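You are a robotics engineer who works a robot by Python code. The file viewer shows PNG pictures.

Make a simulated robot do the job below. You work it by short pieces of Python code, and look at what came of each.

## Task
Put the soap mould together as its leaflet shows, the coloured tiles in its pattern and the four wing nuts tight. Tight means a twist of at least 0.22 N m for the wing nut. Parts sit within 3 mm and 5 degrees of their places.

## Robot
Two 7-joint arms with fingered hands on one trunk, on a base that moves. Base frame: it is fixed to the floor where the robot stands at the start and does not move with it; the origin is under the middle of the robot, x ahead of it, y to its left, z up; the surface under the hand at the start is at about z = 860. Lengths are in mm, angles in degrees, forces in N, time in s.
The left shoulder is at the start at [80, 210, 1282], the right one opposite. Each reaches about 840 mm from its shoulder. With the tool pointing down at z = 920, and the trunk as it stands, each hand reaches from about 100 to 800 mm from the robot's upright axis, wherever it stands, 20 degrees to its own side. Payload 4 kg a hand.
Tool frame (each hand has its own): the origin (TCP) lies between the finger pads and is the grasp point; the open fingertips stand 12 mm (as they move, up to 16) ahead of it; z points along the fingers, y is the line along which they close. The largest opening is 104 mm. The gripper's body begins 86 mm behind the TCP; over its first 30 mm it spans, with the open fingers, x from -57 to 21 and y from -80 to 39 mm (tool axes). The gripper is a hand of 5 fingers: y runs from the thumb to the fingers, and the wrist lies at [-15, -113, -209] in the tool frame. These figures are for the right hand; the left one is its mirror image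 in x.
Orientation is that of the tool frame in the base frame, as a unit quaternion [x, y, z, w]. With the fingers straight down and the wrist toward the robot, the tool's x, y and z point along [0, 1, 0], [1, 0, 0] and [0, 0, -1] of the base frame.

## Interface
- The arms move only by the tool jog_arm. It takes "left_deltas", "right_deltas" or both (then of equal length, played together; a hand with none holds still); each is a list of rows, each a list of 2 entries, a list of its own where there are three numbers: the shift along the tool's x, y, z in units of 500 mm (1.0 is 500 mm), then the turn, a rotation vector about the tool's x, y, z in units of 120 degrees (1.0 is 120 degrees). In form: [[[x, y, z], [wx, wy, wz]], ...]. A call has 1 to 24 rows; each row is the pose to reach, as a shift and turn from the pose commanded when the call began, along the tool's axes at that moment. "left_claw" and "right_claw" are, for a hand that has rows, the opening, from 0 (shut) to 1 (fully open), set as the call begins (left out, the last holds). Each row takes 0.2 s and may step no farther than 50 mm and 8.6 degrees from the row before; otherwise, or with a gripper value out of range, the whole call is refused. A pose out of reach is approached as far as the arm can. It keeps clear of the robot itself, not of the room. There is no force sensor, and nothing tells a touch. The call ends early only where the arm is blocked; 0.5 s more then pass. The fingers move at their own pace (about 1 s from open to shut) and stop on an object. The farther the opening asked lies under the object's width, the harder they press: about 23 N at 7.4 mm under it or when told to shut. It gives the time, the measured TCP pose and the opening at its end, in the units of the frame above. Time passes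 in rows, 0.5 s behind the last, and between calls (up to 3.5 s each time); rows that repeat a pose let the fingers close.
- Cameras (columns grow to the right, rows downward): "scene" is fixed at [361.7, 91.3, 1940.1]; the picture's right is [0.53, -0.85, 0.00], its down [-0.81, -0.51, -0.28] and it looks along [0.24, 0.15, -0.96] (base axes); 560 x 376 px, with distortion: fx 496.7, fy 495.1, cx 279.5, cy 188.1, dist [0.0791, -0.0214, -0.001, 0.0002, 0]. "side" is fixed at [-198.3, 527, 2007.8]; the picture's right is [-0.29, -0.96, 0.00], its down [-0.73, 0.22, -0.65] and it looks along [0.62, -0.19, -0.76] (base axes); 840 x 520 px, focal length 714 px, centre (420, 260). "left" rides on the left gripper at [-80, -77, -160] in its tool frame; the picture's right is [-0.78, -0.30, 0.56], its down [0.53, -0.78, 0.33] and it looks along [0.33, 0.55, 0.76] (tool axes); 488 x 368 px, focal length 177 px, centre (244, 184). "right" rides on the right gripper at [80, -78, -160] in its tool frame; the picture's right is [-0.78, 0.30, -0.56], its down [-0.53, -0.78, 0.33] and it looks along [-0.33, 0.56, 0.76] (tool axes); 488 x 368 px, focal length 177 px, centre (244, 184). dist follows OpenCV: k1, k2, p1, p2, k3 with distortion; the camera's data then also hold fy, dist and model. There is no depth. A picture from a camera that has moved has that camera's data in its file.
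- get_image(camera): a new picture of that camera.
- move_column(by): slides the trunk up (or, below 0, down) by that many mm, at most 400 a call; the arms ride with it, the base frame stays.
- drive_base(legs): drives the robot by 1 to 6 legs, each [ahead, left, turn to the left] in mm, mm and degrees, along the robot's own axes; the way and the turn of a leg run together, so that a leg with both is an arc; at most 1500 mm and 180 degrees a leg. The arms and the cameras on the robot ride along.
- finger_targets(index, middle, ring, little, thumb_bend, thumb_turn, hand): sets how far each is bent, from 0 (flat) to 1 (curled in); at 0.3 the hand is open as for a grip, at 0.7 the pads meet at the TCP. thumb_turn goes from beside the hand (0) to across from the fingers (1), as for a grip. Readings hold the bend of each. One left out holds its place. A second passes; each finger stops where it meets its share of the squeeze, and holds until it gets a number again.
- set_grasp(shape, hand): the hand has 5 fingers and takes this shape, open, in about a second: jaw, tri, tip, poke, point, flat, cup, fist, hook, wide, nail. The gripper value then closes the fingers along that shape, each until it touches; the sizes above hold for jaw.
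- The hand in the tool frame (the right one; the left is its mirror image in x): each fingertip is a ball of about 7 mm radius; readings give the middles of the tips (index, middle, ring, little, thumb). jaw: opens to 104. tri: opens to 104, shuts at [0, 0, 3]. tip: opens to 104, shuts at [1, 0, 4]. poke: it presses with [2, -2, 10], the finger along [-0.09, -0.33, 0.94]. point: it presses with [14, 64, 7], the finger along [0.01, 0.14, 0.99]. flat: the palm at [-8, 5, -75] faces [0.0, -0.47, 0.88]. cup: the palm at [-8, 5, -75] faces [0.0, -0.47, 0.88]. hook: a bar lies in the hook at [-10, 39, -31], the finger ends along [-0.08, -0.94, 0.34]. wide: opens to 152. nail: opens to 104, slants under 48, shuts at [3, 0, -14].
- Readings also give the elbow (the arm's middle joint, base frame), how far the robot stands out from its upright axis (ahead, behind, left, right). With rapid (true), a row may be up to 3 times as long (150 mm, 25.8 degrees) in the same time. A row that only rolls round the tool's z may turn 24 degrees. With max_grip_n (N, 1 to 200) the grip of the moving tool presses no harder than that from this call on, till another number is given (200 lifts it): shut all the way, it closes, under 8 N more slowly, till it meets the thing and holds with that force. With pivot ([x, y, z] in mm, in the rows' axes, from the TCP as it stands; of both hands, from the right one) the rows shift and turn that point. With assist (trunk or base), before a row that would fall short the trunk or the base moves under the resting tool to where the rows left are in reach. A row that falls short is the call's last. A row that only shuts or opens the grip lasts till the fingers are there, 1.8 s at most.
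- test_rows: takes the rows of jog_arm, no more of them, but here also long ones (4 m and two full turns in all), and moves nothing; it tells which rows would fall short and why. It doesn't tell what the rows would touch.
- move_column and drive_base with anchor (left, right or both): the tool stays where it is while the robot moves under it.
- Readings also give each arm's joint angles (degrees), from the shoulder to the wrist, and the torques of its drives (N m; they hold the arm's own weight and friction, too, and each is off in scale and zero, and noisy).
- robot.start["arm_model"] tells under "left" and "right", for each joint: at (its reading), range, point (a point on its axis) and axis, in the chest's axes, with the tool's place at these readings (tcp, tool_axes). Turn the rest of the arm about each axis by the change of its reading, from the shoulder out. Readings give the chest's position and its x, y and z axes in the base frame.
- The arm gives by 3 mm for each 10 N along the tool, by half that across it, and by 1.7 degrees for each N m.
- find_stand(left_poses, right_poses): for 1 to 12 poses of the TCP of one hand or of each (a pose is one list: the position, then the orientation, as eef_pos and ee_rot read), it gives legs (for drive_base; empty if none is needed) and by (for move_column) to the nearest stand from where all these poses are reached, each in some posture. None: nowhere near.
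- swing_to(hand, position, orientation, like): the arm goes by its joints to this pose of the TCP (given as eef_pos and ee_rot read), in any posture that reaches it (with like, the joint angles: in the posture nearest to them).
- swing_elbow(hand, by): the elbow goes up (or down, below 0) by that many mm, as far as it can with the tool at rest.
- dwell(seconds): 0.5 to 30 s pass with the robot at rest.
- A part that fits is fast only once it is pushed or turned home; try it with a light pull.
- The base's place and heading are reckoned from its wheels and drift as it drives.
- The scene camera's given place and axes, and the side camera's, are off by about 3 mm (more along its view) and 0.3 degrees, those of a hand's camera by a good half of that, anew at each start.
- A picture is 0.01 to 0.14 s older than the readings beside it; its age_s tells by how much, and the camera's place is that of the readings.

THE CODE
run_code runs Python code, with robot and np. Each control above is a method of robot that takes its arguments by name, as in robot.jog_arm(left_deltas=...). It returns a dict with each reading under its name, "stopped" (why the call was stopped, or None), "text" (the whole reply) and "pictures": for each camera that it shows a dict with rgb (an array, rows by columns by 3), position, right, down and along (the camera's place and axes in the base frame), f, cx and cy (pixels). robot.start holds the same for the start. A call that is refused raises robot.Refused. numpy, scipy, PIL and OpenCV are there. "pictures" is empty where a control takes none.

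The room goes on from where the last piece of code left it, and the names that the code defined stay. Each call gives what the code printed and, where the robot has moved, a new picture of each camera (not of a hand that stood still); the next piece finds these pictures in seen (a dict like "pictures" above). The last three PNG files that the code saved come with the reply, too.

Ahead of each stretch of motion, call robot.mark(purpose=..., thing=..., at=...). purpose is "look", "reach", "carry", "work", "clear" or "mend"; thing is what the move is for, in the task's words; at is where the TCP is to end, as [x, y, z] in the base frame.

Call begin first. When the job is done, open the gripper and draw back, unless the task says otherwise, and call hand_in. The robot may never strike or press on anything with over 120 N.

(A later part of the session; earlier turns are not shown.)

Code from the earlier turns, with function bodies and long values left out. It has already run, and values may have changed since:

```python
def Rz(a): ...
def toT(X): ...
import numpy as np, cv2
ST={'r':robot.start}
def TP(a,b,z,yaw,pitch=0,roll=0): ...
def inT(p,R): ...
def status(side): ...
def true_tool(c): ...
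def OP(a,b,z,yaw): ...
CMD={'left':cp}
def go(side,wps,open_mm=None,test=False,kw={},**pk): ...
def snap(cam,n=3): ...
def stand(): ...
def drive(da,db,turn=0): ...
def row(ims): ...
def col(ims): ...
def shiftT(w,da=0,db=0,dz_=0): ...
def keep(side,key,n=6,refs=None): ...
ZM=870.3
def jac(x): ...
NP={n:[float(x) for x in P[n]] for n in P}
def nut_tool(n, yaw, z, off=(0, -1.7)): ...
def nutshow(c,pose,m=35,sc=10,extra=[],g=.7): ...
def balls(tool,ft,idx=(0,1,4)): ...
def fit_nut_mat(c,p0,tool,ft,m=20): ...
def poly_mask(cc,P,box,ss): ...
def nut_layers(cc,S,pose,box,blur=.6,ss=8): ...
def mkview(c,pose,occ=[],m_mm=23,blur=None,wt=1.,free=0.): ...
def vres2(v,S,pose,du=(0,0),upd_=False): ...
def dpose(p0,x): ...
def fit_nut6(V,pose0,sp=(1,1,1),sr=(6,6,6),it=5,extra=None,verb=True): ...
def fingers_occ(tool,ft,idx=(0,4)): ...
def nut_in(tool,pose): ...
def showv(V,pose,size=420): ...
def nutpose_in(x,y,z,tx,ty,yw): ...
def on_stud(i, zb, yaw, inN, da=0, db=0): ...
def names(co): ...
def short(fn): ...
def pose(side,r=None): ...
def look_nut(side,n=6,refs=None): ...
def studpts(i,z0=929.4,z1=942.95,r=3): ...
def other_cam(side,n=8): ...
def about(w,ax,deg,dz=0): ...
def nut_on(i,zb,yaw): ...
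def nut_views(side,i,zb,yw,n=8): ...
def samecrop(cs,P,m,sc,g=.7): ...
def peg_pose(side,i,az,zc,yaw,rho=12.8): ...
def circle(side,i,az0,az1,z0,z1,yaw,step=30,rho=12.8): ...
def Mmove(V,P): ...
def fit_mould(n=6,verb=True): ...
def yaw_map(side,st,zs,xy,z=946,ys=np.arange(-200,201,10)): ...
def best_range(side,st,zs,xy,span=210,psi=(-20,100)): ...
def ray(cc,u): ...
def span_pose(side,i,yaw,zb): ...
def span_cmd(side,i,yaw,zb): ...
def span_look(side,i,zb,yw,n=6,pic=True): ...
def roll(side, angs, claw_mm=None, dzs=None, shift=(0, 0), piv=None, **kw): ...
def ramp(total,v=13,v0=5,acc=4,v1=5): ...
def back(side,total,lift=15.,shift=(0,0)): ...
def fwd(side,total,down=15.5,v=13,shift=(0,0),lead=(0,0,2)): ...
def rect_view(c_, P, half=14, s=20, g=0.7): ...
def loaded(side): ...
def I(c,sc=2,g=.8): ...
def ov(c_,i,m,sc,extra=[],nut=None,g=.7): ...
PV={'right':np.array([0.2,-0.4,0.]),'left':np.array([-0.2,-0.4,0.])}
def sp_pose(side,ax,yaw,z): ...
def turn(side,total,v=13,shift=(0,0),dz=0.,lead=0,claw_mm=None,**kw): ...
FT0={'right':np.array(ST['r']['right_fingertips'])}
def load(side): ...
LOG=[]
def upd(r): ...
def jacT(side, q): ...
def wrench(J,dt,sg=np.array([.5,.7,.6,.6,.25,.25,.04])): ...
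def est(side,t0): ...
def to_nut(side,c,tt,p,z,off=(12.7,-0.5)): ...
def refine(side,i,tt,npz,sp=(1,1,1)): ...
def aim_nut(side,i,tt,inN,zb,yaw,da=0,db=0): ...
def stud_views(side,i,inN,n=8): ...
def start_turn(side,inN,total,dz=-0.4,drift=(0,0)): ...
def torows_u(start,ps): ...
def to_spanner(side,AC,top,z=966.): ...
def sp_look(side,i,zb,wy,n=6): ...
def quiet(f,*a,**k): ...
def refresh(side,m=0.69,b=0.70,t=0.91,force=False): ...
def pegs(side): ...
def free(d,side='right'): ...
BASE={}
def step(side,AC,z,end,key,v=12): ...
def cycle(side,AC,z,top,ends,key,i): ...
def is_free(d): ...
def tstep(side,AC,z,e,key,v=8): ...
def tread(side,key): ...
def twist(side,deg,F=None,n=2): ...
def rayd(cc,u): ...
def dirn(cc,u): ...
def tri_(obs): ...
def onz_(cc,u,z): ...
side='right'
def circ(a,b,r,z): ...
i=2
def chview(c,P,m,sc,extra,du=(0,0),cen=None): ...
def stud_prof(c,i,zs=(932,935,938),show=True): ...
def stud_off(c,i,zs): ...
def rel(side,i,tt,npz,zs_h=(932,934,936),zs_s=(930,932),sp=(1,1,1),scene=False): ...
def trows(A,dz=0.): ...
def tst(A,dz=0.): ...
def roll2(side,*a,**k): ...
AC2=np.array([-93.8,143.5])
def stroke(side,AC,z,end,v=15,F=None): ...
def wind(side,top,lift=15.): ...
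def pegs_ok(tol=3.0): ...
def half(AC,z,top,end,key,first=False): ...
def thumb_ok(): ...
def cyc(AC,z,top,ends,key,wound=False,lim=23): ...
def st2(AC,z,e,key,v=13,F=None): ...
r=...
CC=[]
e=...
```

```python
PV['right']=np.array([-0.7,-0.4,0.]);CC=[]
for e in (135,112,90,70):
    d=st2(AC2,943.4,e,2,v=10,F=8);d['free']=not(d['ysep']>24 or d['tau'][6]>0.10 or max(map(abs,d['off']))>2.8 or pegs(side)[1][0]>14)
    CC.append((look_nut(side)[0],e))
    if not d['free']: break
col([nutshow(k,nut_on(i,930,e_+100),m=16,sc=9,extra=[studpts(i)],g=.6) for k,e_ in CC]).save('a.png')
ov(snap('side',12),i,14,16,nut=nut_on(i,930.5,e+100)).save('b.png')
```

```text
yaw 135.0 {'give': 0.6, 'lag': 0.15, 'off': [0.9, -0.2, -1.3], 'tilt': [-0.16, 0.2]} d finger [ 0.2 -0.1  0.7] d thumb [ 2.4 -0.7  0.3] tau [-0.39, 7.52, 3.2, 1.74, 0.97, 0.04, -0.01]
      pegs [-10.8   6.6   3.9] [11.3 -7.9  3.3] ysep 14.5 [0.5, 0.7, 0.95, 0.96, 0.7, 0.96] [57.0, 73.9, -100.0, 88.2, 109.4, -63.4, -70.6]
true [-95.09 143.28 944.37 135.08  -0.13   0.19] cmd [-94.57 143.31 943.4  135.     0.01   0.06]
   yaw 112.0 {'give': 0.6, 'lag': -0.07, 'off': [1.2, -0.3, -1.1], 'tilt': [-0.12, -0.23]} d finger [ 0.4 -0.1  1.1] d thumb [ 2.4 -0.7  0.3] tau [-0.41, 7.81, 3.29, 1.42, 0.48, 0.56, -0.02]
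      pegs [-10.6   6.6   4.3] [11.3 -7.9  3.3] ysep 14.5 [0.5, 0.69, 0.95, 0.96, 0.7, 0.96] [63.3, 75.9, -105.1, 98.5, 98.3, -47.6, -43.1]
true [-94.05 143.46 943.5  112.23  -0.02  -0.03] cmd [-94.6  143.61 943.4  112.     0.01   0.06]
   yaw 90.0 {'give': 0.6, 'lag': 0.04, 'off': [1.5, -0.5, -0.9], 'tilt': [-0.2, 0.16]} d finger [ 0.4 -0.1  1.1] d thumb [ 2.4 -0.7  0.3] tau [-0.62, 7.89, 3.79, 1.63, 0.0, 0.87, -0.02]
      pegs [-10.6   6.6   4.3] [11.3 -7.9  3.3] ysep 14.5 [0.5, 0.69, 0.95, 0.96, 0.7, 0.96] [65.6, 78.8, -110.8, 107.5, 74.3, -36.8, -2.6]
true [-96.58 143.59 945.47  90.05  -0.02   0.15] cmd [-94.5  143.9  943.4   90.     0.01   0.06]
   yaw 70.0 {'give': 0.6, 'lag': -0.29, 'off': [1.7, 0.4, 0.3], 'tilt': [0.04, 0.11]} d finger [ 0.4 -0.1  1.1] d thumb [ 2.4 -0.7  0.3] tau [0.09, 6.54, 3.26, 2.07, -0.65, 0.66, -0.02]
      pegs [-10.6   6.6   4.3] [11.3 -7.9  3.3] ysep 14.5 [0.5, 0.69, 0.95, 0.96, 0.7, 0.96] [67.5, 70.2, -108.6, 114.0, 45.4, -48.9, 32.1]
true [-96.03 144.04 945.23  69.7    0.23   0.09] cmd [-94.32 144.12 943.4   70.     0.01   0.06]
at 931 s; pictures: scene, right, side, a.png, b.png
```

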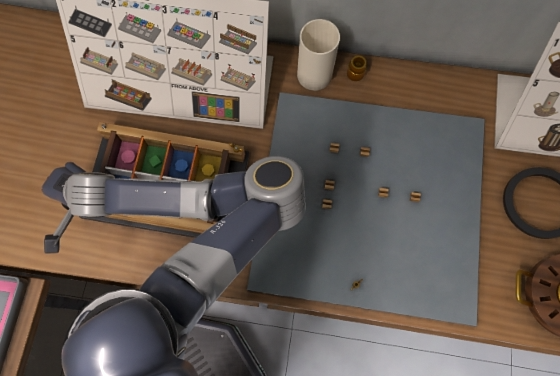

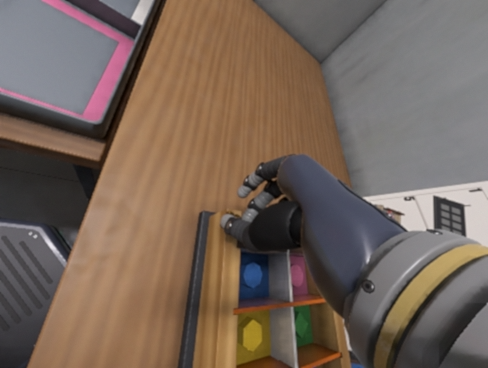

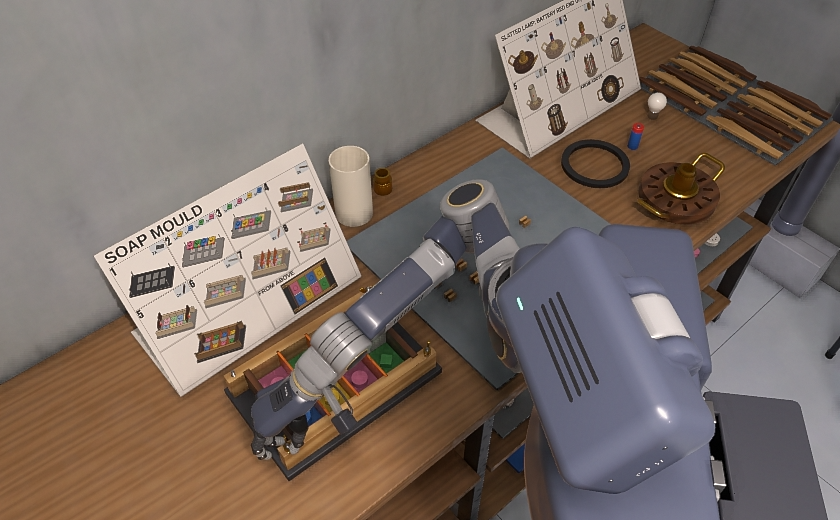

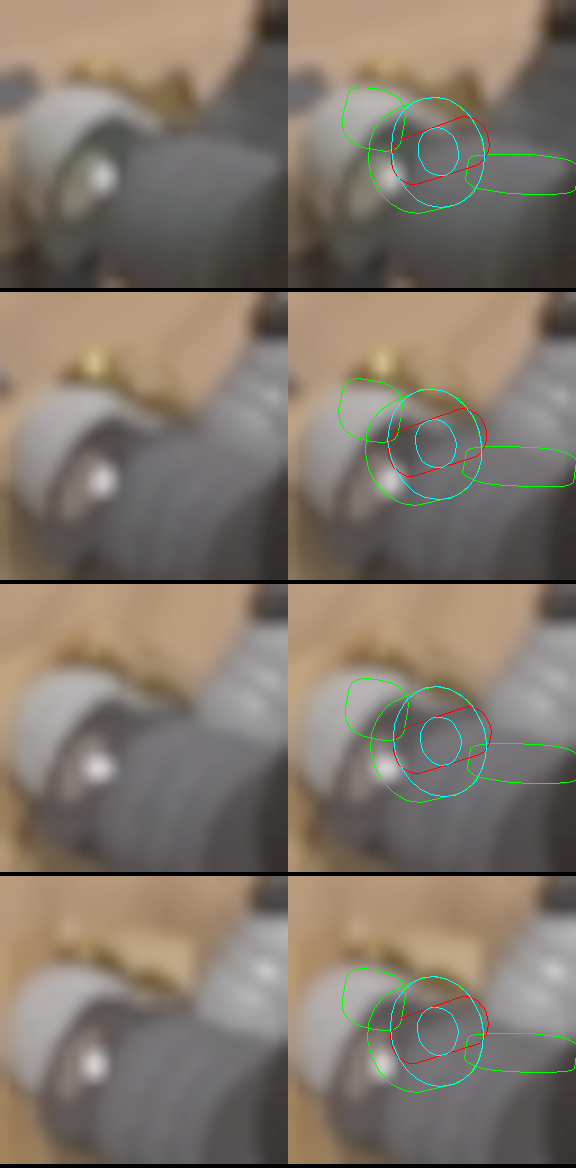

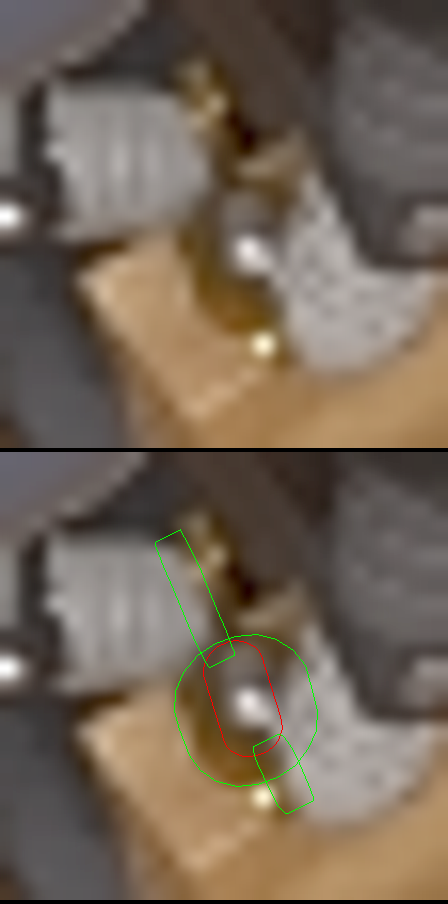

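```python
for e_,L in zip((135,112,90,70),LOG[-4:]): BASE[2].append((e_,np.array(L['right_joint torques'])))
CC=[]
for e in (57,44,31,18,5,-8):
    d=st2(AC2,943.2,e,2,v=7);d['free']=not(d['ysep']>18.5 or d['tau'][6]>0.08 or max(map(abs,d['off']))>2.8 or pegs(side)[1][0]>13.5)
    CC.append((look_nut(side)[0],e))
    if not d['free']: break
    BASE[2].append((e,d['tau']))
col([nutshow(k,nut_on(i,930,e_+90),m=16,sc=9,extra=[studpts(i)],g=.6) for k,e_ in CC[-3:]]).save('a.png')
ov(snap('side',12),i,14,16,nut=nut_on(i,930.5,e+95)).save('b.png');d=tread(side,2)
```

```text
yaw 57.0 {'give': 3.2, 'lag': -0.26, 'off': [1.2, 0.3, 0.4], 'tilt': [-0.2, 0.11]} d finger [0.3 1.  2.2] d thumb [ 2.  -2.2  0. ] tau [-0.81, 5.7, 2.67, 2.8, -0.48, 0.46, 0.02]
      pegs [-10.7   7.7   5.4] [10.9 -9.4  3. ] ysep 17.1 [0.5, 0.69, 0.95, 0.96, 0.69, 0.96] [66.9, 63.6, -106.9, 116.6, 33.0, -60.3, 47.1]
true [-96.42 143.84 944.19  56.79   0.    -0.02] cmd [-94.17 144.22 943.2   57.     0.01   0.06]
   yaw 44.0 {'give': 5.2, 'lag': 0.13, 'off': [-0.7, -0.3, -1.2], 'tilt': [-0.28, 0.2]} d finger [0.4 2.1 2.4] d thumb [ 0.6 -3.1  1.5] tau [0.08, 6.03, 2.39, 2.54, -0.62, 0.52, -0.06]
      pegs [-10.6   8.8   5.6] [  9.5 -10.3   4.5] ysep 19.1 [0.5, 0.68, 0.95, 0.96, 0.72, 0.97] [63.3, 58.9, -105.3, 117.8, 24.2, -72.1, 60.6]
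true [-96.62 143.94 943.57  43.97  -0.19   0.07] cmd [-94.   144.28 943.2   44.     0.01   0.06]
   yaw 44.0 {'give': 5.2, 'lag': 0.13, 'off': [-0.7, -0.3, -1.2], 'tilt': [-0.28, 0.2]} d finger [0.4 2.1 2.4] d thumb [ 0.6 -3.1  1.5] tau [0.08, 6.03, 2.39, 2.54, -0.62, 0.52, -0.06]
      pegs [-10.6   8.8   5.6] [  9.5 -10.3   4.5] ysep 19.1 r 13.9 wrench [ 0.23 -0.53  0.39 -0.04] bend [0.5, 0.68, 0.95, 0.96, 0.72, 0.97]
at 932 s; pictures: scene, right, side, a.png, b.png
```

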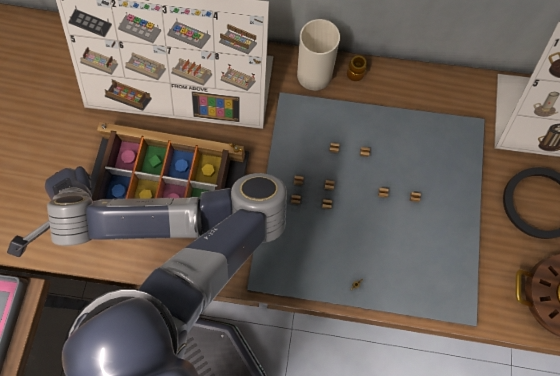

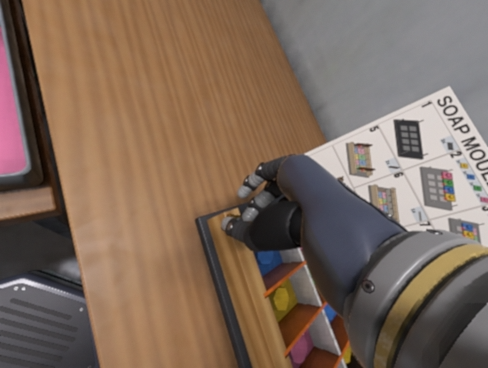

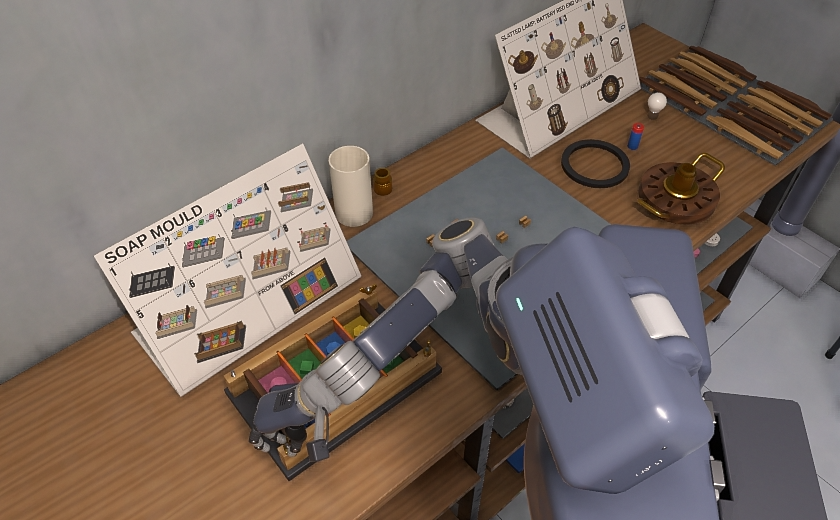

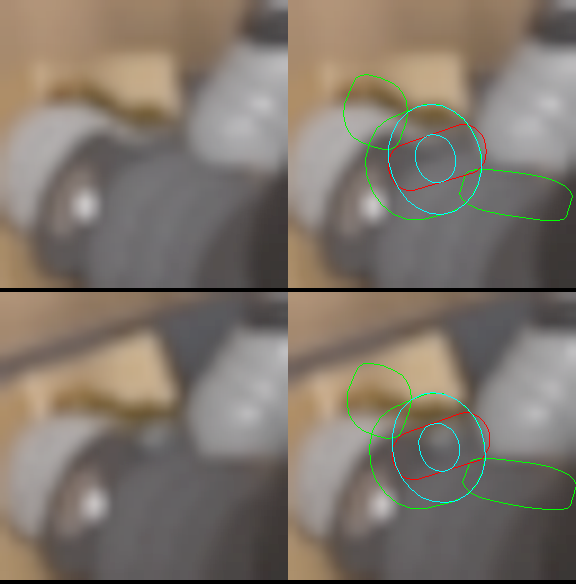

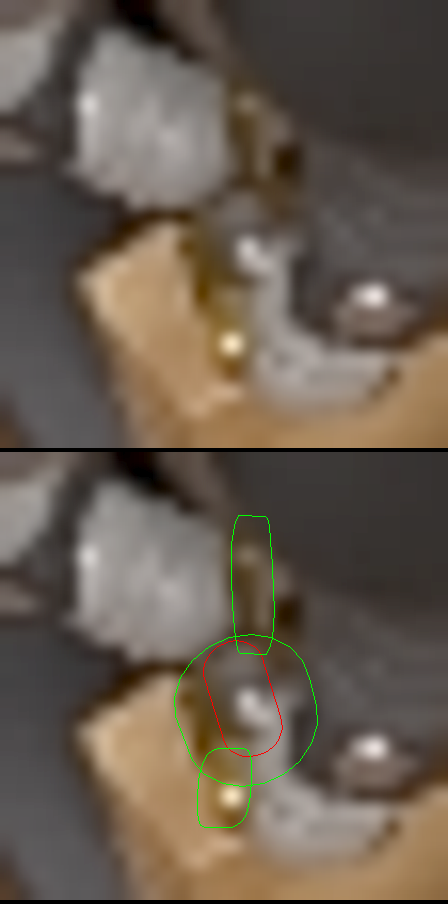

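```python
CC=[]
for e in (33,22):
    d=stroke(side,AC2,942.6,e,v=6,F=14);d=tread(side,2);CC.append((look_nut(side)[0],e,snap('side',8)))
    if d['w'][3]>0.2 or d['r']>15 or d['t'][0]>13: break
col([nutshow(k,nut_on(i,930,135),m=16,sc=11,extra=[studpts(i)],g=.6) for k,e_,s_ in CC]).save('a.png')
row([ov(s_,i,14,14,nut=nut_on(i,930.5,135)) for k,e_,s_ in CC]).save('b.png')
```

```text
yaw 33.0 {'give': 3.6, 'lag': 0.04, 'off': [-0.4, 0.2, 0.7], 'tilt': [0.01, -0.16]} d finger [-0.1  1.6  1.2] d thumb [-0.1 -2.   0. ] tau [-0.39, 6.23, 2.79, 2.96, -0.85, 0.08, 0.06]
   yaw 33.0 {'give': 3.6, 'lag': 0.04, 'off': [-0.4, 0.2, 0.7], 'tilt': [0.01, -0.16]} d finger [-0.1  1.6  1.2] d thumb [-0.1 -2.   0. ] tau [-0.39, 6.23, 2.79, 2.96, -0.85, 0.08, 0.06]
      pegs [-11.1   8.3   4.4] [ 8.8 -9.2  3. ] ysep 17.5 r 13.3 wrench [-0.19 -1.43 -1.57  0.11] bend [0.5, 0.68, 0.95, 0.96, 0.68, 0.97]
true [-96.57 143.44 943.52  33.06   0.05  -0.18] cmd [-93.85 144.31 942.6   33.     0.01   0.06]
   yaw 22.0 {'give': 5.9, 'lag': 0.09, 'off': [0.0, 0.7, 1.3], 'tilt': [-0.16, 0.16]} d finger [0.4 3.8 1.5] d thumb [-1.8 -2.1  0.8] tau [0.12, 5.85, 1.92, 1.96, -1.07, -0.1, 0.0]
   yaw 22.0 {'give': 5.9, 'lag': 0.09, 'off': [0.0, 0.7, 1.3], 'tilt': [-0.16, 0.16]} d finger [0.4 3.8 1.5] d thumb [-1.8 -2.1  0.8] tau [0.12, 5.85, 1.92, 1.96, -1.07, -0.1, 0.0]
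      pegs [-10.6  10.5   4.7] [ 7.1 -9.3  3.8] ysep 19.8 r 13.3 wrench [-0.47  0.85  2.23  0.06] bend [0.5, 0.67, 0.95, 0.96, 0.71, 0.98]
true [-96.56 143.92 944.13  21.98  -0.11   0.33] cmd [-93.69 144.3  942.6   22.     0.01   0.06]
at 934 s; pictures: scene, right, side, a.png, b.png
```

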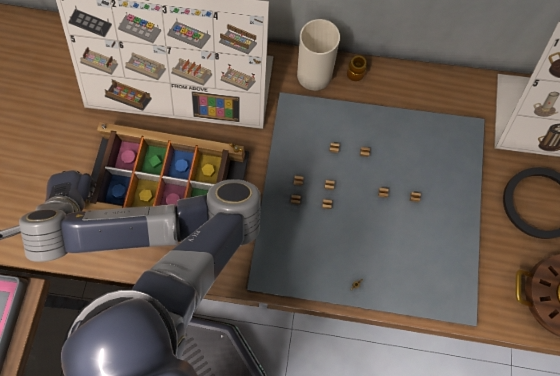

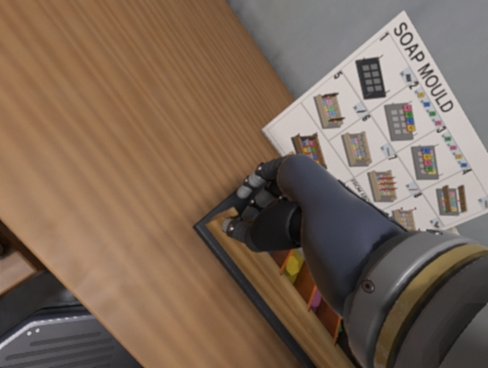

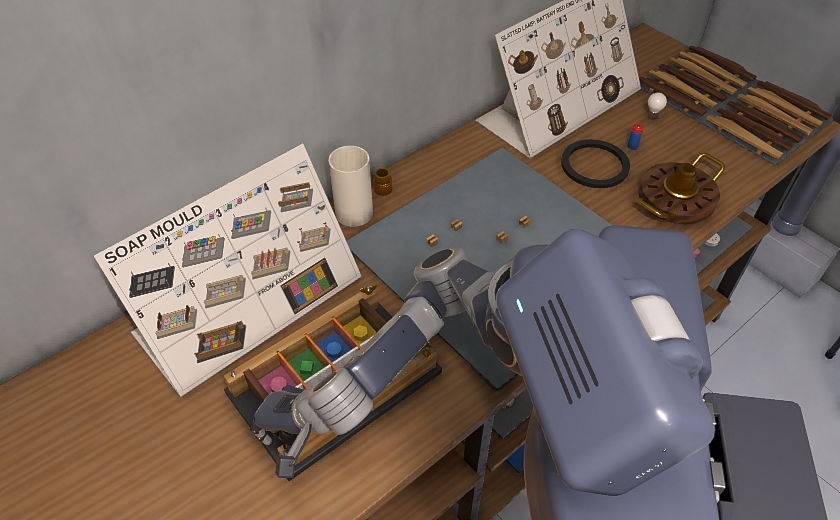

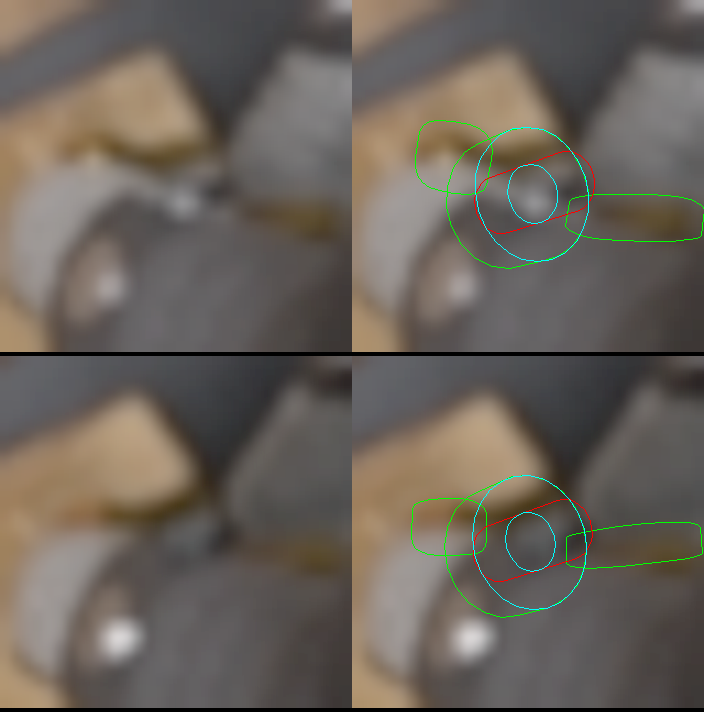

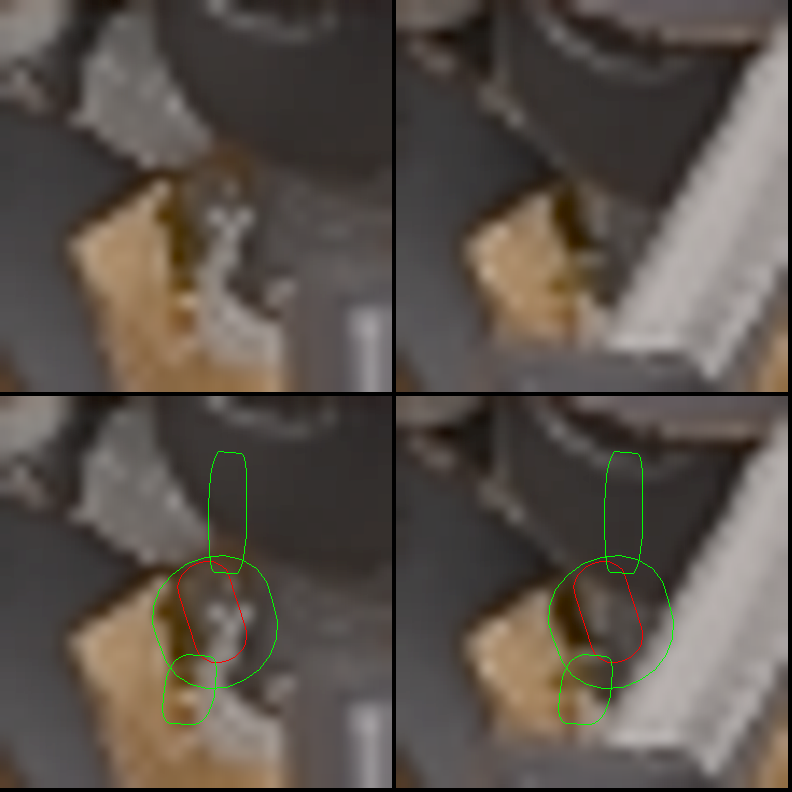

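```python
r=upd(robot.finger_targets(middle=0.73,thumb_bend=0.74,hand=side));d=tread(side,2);CC=[(look_nut(side)[0],22)]
for k in range(3):
    twist(side,8,F=200);d=tread(side,2);CC.append((look_nut(side)[0],0))
    if d['w'][3]>0.36 or d['r']>16 or d['t'][0]>13 or np.hypot(*d['w'][:2])>5: break
col([nutshow(k,nut_on(i,930,120),m=16,sc=9,extra=[studpts(i)],g=.55) for k,e_ in CC]).save('a.png')
```

```text
yaw 22.0 {'give': 4.8, 'lag': 0.34, 'off': [-1.9, 1.1, 0.1], 'tilt': [-0.16, 0.0]} d finger [0.4 3.8 1.5] d thumb [-1.  -1.   0.9] tau [0.54, 6.61, 2.86, 1.87, -1.64, 0.14, 0.1]
      pegs [-10.6  10.5   4.7] [ 7.9 -8.2  3.9] ysep 18.7 r 13.2 wrench [0.04 3.11 0.9  0.11] bend [0.5, 0.67, 0.95, 0.96, 0.73, 0.98]
true [-97.78 143.27 943.69  22.16  -0.23   0.14] cmd [-93.69 144.3  942.6   22.     0.01   0.06]
   yaw 14.0 {'give': 6.5, 'lag': 0.55, 'off': [-1.9, 1.6, -0.3], 'tilt': [-0.01, -0.16]} d finger [-0.3  4.   1.8] d thumb [-1.8 -2.5 -0.7] tau [0.36, 6.65, 2.45, 1.85, -1.41, -0.26, 0.13]
      pegs [-11.3  10.7   5. ] [ 7.1 -9.7  2.3] ysep 20.4 r 13.7 wrench [-0.45  1.92  1.1   0.19] bend [0.5, 0.66, 0.95, 0.96, 0.65, 0.98]
true [-97.9  143.85 942.6   14.49   0.06  -0.21] cmd [-93.58 144.28 942.6   14.     0.01   0.06]
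   yaw 6.0 {'give': 6.4, 'lag': 0.66, 'off': [-1.9, -0.7, 0.1], 'tilt': [0.2, -0.28]} d finger [-0.3  4.   1.8] d thumb [ 0.8 -2.4 -0.1] tau [0.25, 6.22, 2.61, 2.13, -1.6, 0.14, 0.32]
      pegs [-11.3  10.7   5. ] [ 9.7 -9.6  2.9] ysep 20.3 r 14.6 wrench [2.01 2.46 1.34 0.32] bend [0.5, 0.66, 0.95, 0.96, 0.65, 0.97]
true [-95.96 142.05 941.33   6.83   0.53  -0.17] cmd [-93.48 144.24 942.6    6.     0.01   0.06]
   yaw -2.0 {'give': 7.9, 'lag': 0.83, 'off': [-2.1, -0.6, 0.2], 'tilt': [0.22, -0.13]} d finger [-0.1  5.5  1.9] d thumb [ 0.8 -2.4 -0.1] tau [0.51, 6.12, 2.19, 2.51, -1.43, 0.0, 0.39]
      pegs [-11.1  12.2   5.1] [ 9.7 -9.6  2.9] ysep 21.8 r 15.1 wrench [1.9  1.39 1.29 0.42] bend [0.5, 0.66, 0.95, 0.96, 0.65, 0.97]
true [-96.23 142.04 941.27  -0.96   0.16  -0.37] cmd [-93.38 144.19 942.6   -2.     0.01   0.06]
at 938 s; pictures: scene, right, side, a.png
```

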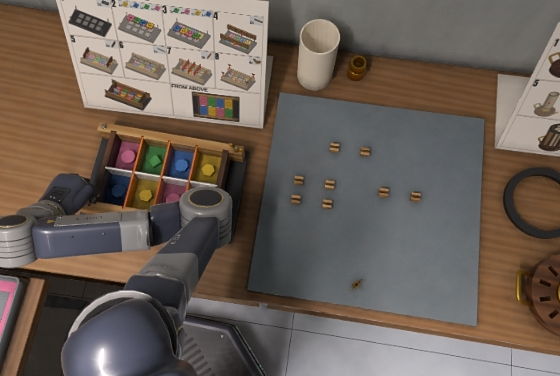

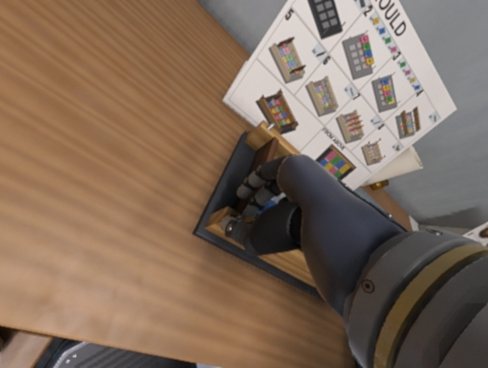

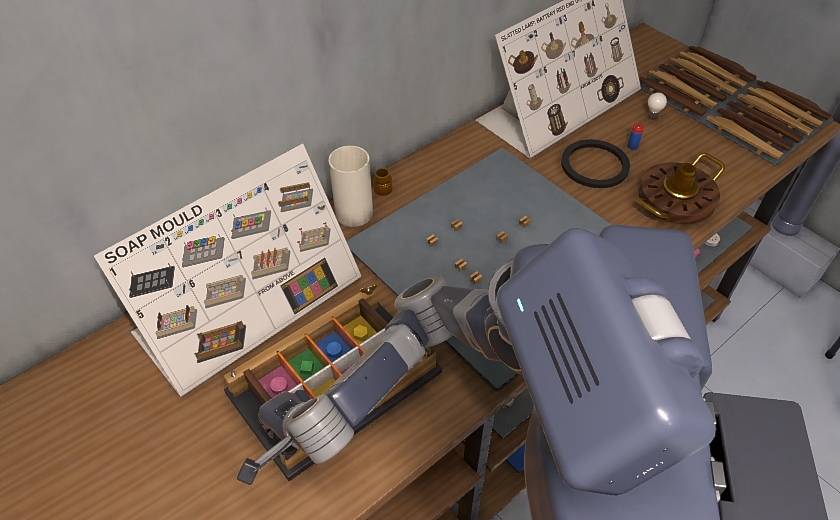

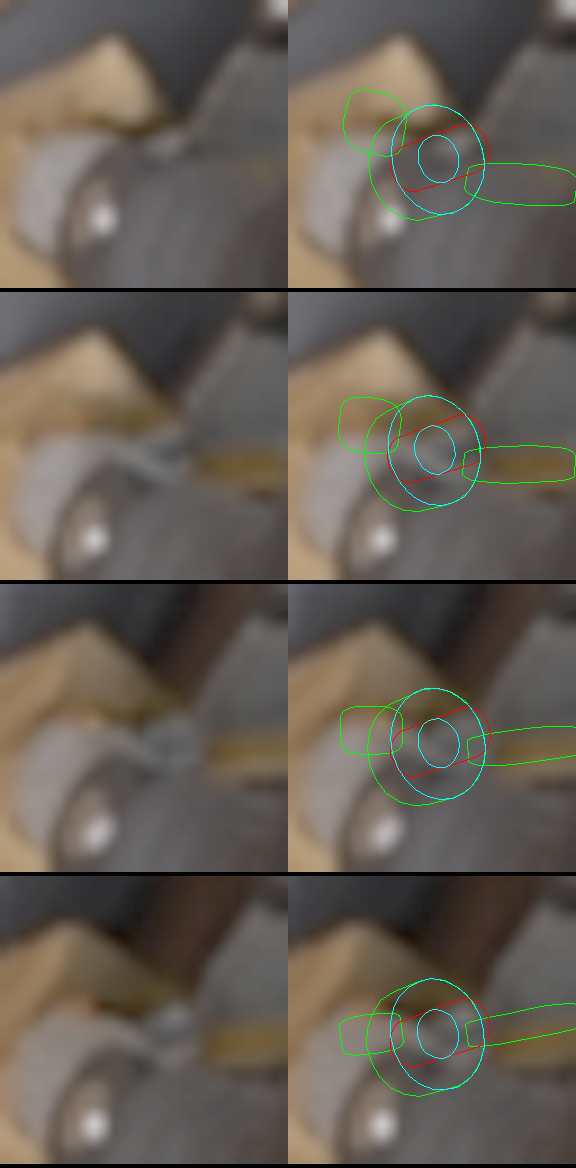

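```python
t_before=np.array(ST['r']['right_joint torques']);C=CMD[side];up=shiftT(C,0,0,52)
robot.mark(purpose="clear",thing="wing nut on the near left stud",at=[float(x) for x in up[0]])
r=upd(robot.finger_targets(middle=0.6,thumb_bend=0.6,hand=side));d=tread(side,2)
print('released',wrench(jacT(side,r['right_joint angles']),t_before-np.array(r['right_joint torques']))[0])
r=go(side,[up],v=20,v0=7,acc=7)
n='nut2'
for yw in (48.4,-131.6):
    w=nut_tool(n,yw,914,off=(12.7,-0.5));C=CMD[side];q=inT(*C);y1=q[3]
    ps=[]
    for k in np.linspace(0,1,22)[1:]:
        P0=np.array(q[:3]);P1=toT(w[0]);P=P0+(P1-P0)*k;P[2]=q[2]+(P1[2]-q[2])*max(0,(k-0.7)/0.3);ps.append(TP(*P,y1+(yw-y1)*min(1,k/0.9)))
    ps.append(nut_tool(n,yw,884,off=(12.7,-0.5)))
    print(yw,robot.test_rows(right_deltas=torows_u(C,ps))['text'].split('\nright fingertips')[0][:600])
```

```text
yaw -2.0 {'give': 29.1, 'lag': 0.01, 'off': [0.3, 0.3, -1.0], 'tilt': [0.04, 0.16]} d finger [ 1.  13.6  0.6] d thumb [  0.2 -15.5  -0.7] tau [-0.56, 5.86, 1.68, 3.03, -0.77, -0.11, -0.08]
      pegs [-10.   20.3   3.8] [  9.1 -22.7   2.3] ysep 43.0 r 23.5 wrench [ 0.11 -1.07  0.5  -0.06] bend [0.5, 0.6, 0.95, 0.96, 0.6, 0.96]
released [1.79 2.45 0.8  0.48]
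t=940.2 right T [-93.31 144.06 994.8   -1.99   0.04   0.16] w 39.9 q [37.4, 61.4, -89.4, 113.4, 27.2, -115.3, 105.4] elbowT [ -67. -128. 1135.] stopped None
48.4 right hand would fall short: row 7, 8, 9, 10, 11, 12, 13, 14, 15, 16, 17, 18, 19, 20, 21, 22 (row 7: the arm would meet the robot's body; short by 23.0 mm and 2.0 degrees; another posture of the arm reaches the last pose; with assist the robot looks for a place from which the rows are in reach)
-131.6 right hand would fall short: row 10, 15, 16, 17, 18, 19, 20, 21, 22 (row 10: joint 6, 7 at its end (1 is at the shoulder); short by 17.0 mm and 5.0 degrees; another posture of the arm reaches the last pose; with assist the robot looks for a place from which the rows are in reach)
at 940 s; pictures: scene, right, side
```

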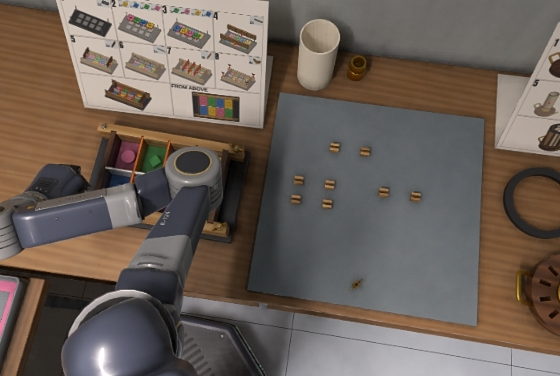

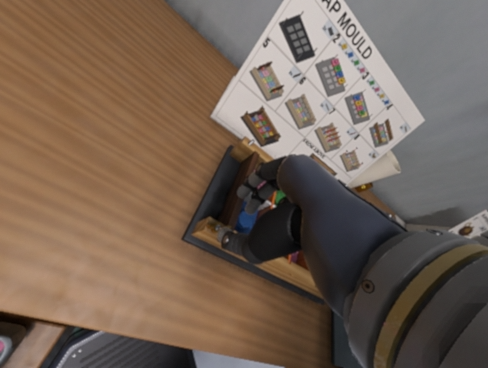

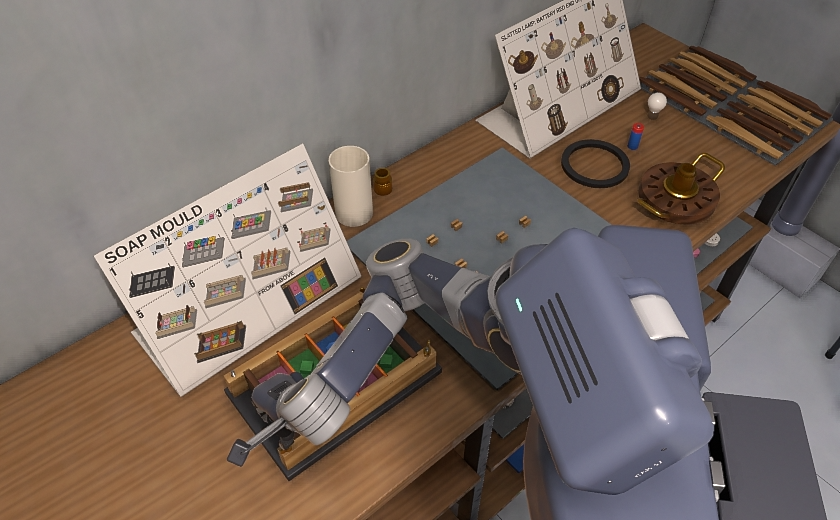

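```python
s=stand();h=np.radians(s[2]);SH=np.array([s[0]+80*np.cos(h)+210*np.sin(h),s[1]+80*np.sin(h)-210*np.cos(h)]);print(SH)
def arc(P0,P1,y0,y1,bulge,N=20,yk=(0,0.9),zk=(0.7,1),zup=0):
    v0=np.array(P0[:2])-SH;v1=np.array(P1[:2])-SH;a0,a1=np.arctan2(v0[1],v0[0]),np.arctan2(v1[1],v1[0]);out=[]
    for k in np.linspace(0,1,N+1)[1:]:
        r_=np.linalg.norm(v0)*(1-k)+np.linalg.norm(v1)*k+bulge*np.sin(np.pi*k);a=a0+(a1-a0)*k
        sm=lambda lo,hi:np.clip((k-lo)/(hi-lo),0,1)
        out.append(TP(SH[0]+r_*np.cos(a),SH[1]+r_*np.sin(a),P0[2]+(P1[2]-P0[2])*sm(*zk)+zup*np.sin(np.pi*k),y0+(y1-y0)*sm(*yk)))
    return out
C=CMD[side];q=inT(*C)
for yw in (48.4,-131.6):
    w=nut_tool(n,yw,914,off=(12.7,-0.5))
    for bulge in (0,35):
        for yk in ((0,0.9),(0.4,1)):
            ps=arc(q[:3],toT(w[0]),q[3],yw,bulge,yk=yk)+[nut_tool(n,yw,884,off=(12.7,-0.5))]
            print(yw,bulge,yk,robot.test_rows(right_deltas=torows_u(C,ps))['text'].split('\nright fingertips')[0][:260])
```

```text
[-330.48 -124.76]
48.4 0 (0, 0.9) right hand would fall short: row 9, 10, 11, 12, 13, 14, 15, 16, 17, 18, 19, 20, 21 (row 9: the arm would meet the robot's body; short by 4.0 mm and 0.0 degrees; another posture of the arm reaches the last pose; with assist the robot looks for a place from whic
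48.4 0 (0.4, 1) right hand would fall short: row 10, 11, 12, 13, 14, 15, 16, 17, 18, 19, 20, 21 (row 10: the arm would meet the robot's body; short by 15.0 mm and 2.0 degrees; another posture of the arm reaches the last pose; with assist the robot looks for a place from which
48.4 35 (0, 0.9) right hand would fall short: row 10, 11, 12, 13, 14, 15, 16, 17, 18, 19, 20, 21 (row 10: the arm would meet the robot's body; short by 13.0 mm and 1.0 degrees; another posture of the arm reaches the last pose; with assist the robot looks for a place from which
48.4 35 (0.4, 1) right hand would fall short: row 11, 12, 13, 14, 15, 16, 17, 18, 19, 20, 21 (row 11: the arm would meet the robot's body; short by 35.0 mm and 4.0 degrees; another posture of the arm reaches the last pose; with assist the robot looks for a place from which the
-131.6 0 (0, 0.9) right hand would fall short: row 16, 17, 18, 19, 20, 21 (row 16: the arm would meet the robot's body; short by 9.0 mm and 2.0 degrees; another posture of the arm reaches the last pose; with assist the robot looks for a place from which the rows are in reach)
-131.6 0 (0.4, 1) right hand would fall short: row 13, 14, 15, 16, 17, 18, 19, 20, 21 (row 13: the arm would meet the robot's body; short by 32.0 mm and 9.0 degrees; another posture of the arm reaches the last pose; with assist the robot looks for a place from which the rows ar
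-131.6 35 (0, 0.9) right hand would fall short: row 17, 18, 19, 20, 21 (row 17: the arm would meet the robot's body; short by 40.0 mm and 7.0 degrees; another posture of the arm reaches the last pose; with assist the robot looks for a place from which the rows are in reach)
-131.6 35 (0.4, 1) right hand would fall short: row 13, 14, 15, 16, 17, 18, 19, 20, 21 (row 13: the arm would meet the robot's body; short by 15.0 mm and 4.0 degrees; another posture of the arm reaches the last pose; with assist the robot looks for a place from which the rows ar
at 940 s; pictures: scene, side
```

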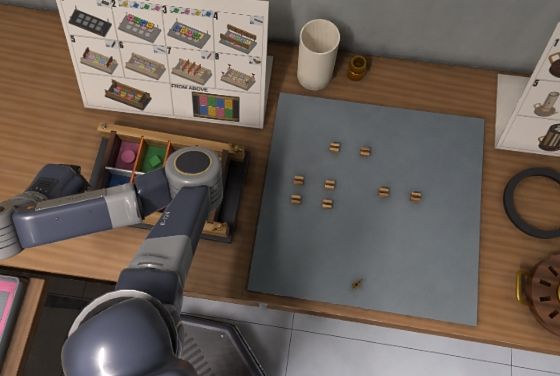

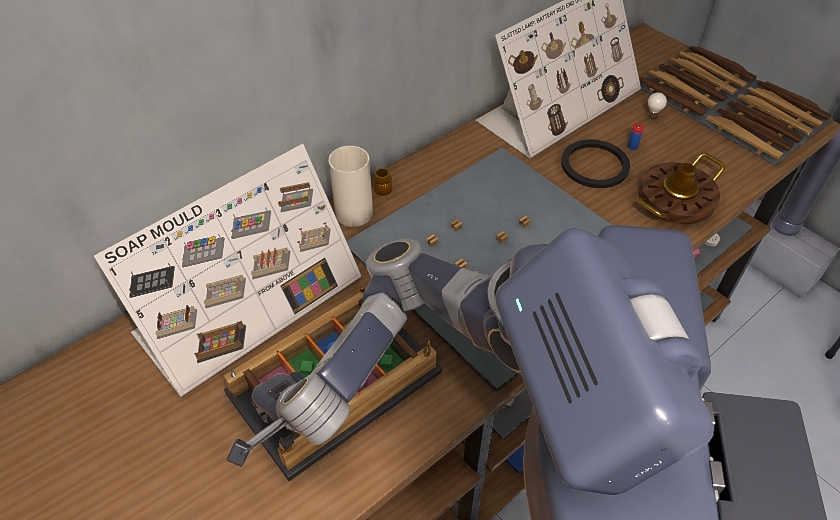

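```python
B0=np.array(s[:2])
def rotT(P,deg): 
    v=Rz(np.radians(deg))[:2,:2]@(np.array(P[:2])-B0);return np.r_[B0+v,P[2]]
for turn in (30,40,50):
    w=nut_tool(n,48.4,914,off=(12.7,-0.5));P1=rotT(toT(w[0]),turn);y1=48.4+turn
    ps=arc(q[:3],P1,q[3],y1,0,yk=(0,0.9),zk=(0.4,1))+[TP(P1[0],P1[1],884,y1)]
    print(turn,P1.round(),robot.test_rows(right_deltas=torows_u(C,ps))['text'].split('\nright fingertips')[0][:260],'left hand ->',rotT(inT(*pose('left'))[:3],-turn).round())
```

```text
30 [   6. -211.  914.] every row is in reach left hand -> [-149.  482. 1030.]
40 [  30. -115.  914.] every row is in reach left hand -> [ -68.  408. 1030.]
50 [ 38. -16. 914.] every row is in reach left hand -> [  -0.  321. 1030.]
at 940 s; pictures: scene, side
```

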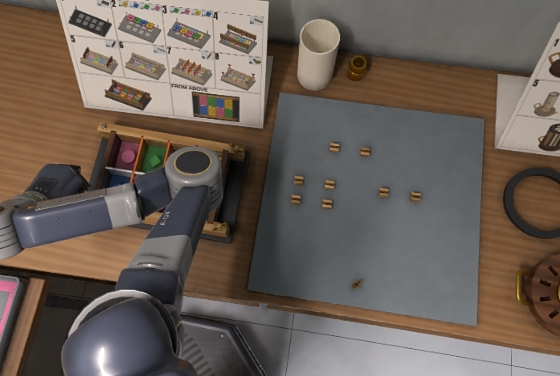

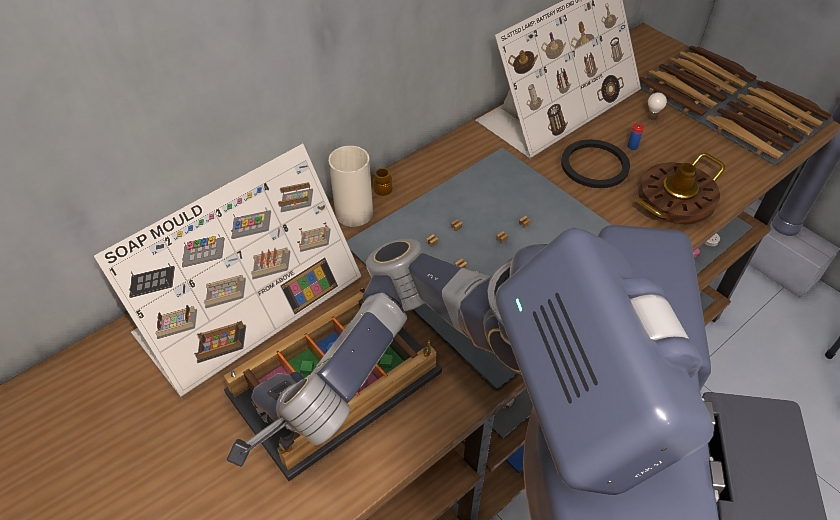

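```python
w=nut_tool(n,48.4,914,off=(12.7,-0.5))
robot.mark(purpose="reach",thing="wing nut",at=[float(x) for x in nut_tool(n,48.4,884,off=(12.7,-0.5))[0]])
drive(0,0,-33);status(side)
r=upd(robot.set_grasp(shape='tip',hand=side))
s=stand();h=np.radians(s[2]);SH=np.array([s[0]+80*np.cos(h)+210*np.sin(h),s[1]+80*np.sin(h)-210*np.cos(h)])
q=inT(*CMD[side]);wps=arc(q[:3],toT(w[0]),q[3],48.4,0,N=4,yk=(0,0.9),zk=(0.45,1))
r=go(side,wps,test=True)
if r['text'].startswith('every'):
    r=go(side,wps,open_mm=15,kw=dict(max_grip_n=200))
    c=keep(side,'n2a');tt=true_tool(c);p=fit_nut_mat(c,NP[n],tt,r['right_fingertips']);print(p,NP[n],nut_in(tt,OP(p[0],p[1],ZM,p[2])),inT(*tt),r['right_fingertips'])
    nutshow(c,OP(p[0],p[1],ZM,p[2]),m=25,sc=14,extra=balls(tt,np.array(r['right_fingertips']),(0,4))).save('a.png')
    row([ov(snap(k,12),2,14,16,nut=nut_on(2,930.3,115)) for k in('side','scene')]).save('b.png')
```

```text
drive None [-528.5  -25.6    9.4]
t=942.0 right T [ -71.66 -120.63  993.6   -34.62    0.08    0.14] w 39.9 q [37.5, 61.3, -89.4, 113.5, 27.1, -115.2, 105.4] elbowT [-192. -365. 1134.] stopped None
14 rows: every row is in reach
t=946.7 right T [-161.02 -454.05  913.3    48.55    0.12    0.19] w 12.4 q [106.9, 89.0, -123.5, 85.3, 138.6, -46.8, -91.0] elbowT [-468. -516. 1289.] stopped None
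[-169.27 -445.3   -40.97] [-170.15745009389153, -445.4952380662341, -41.584510949989706] [11.76 -2.65 44.22  0.27 -0.2  -0.22] [-158.94 -451.03  914.59   48.81    0.34   -0.03] [[1.1, 14.1, 4.1], [-9.0, -3.9, -46.5], [-25.5, -6.7, -55.4], [-35.4, -8.5, -62.7], [0.6, -16.3, 3.2]]
at 947 s; pictures: scene, right, left, side, a.png, b.png
```

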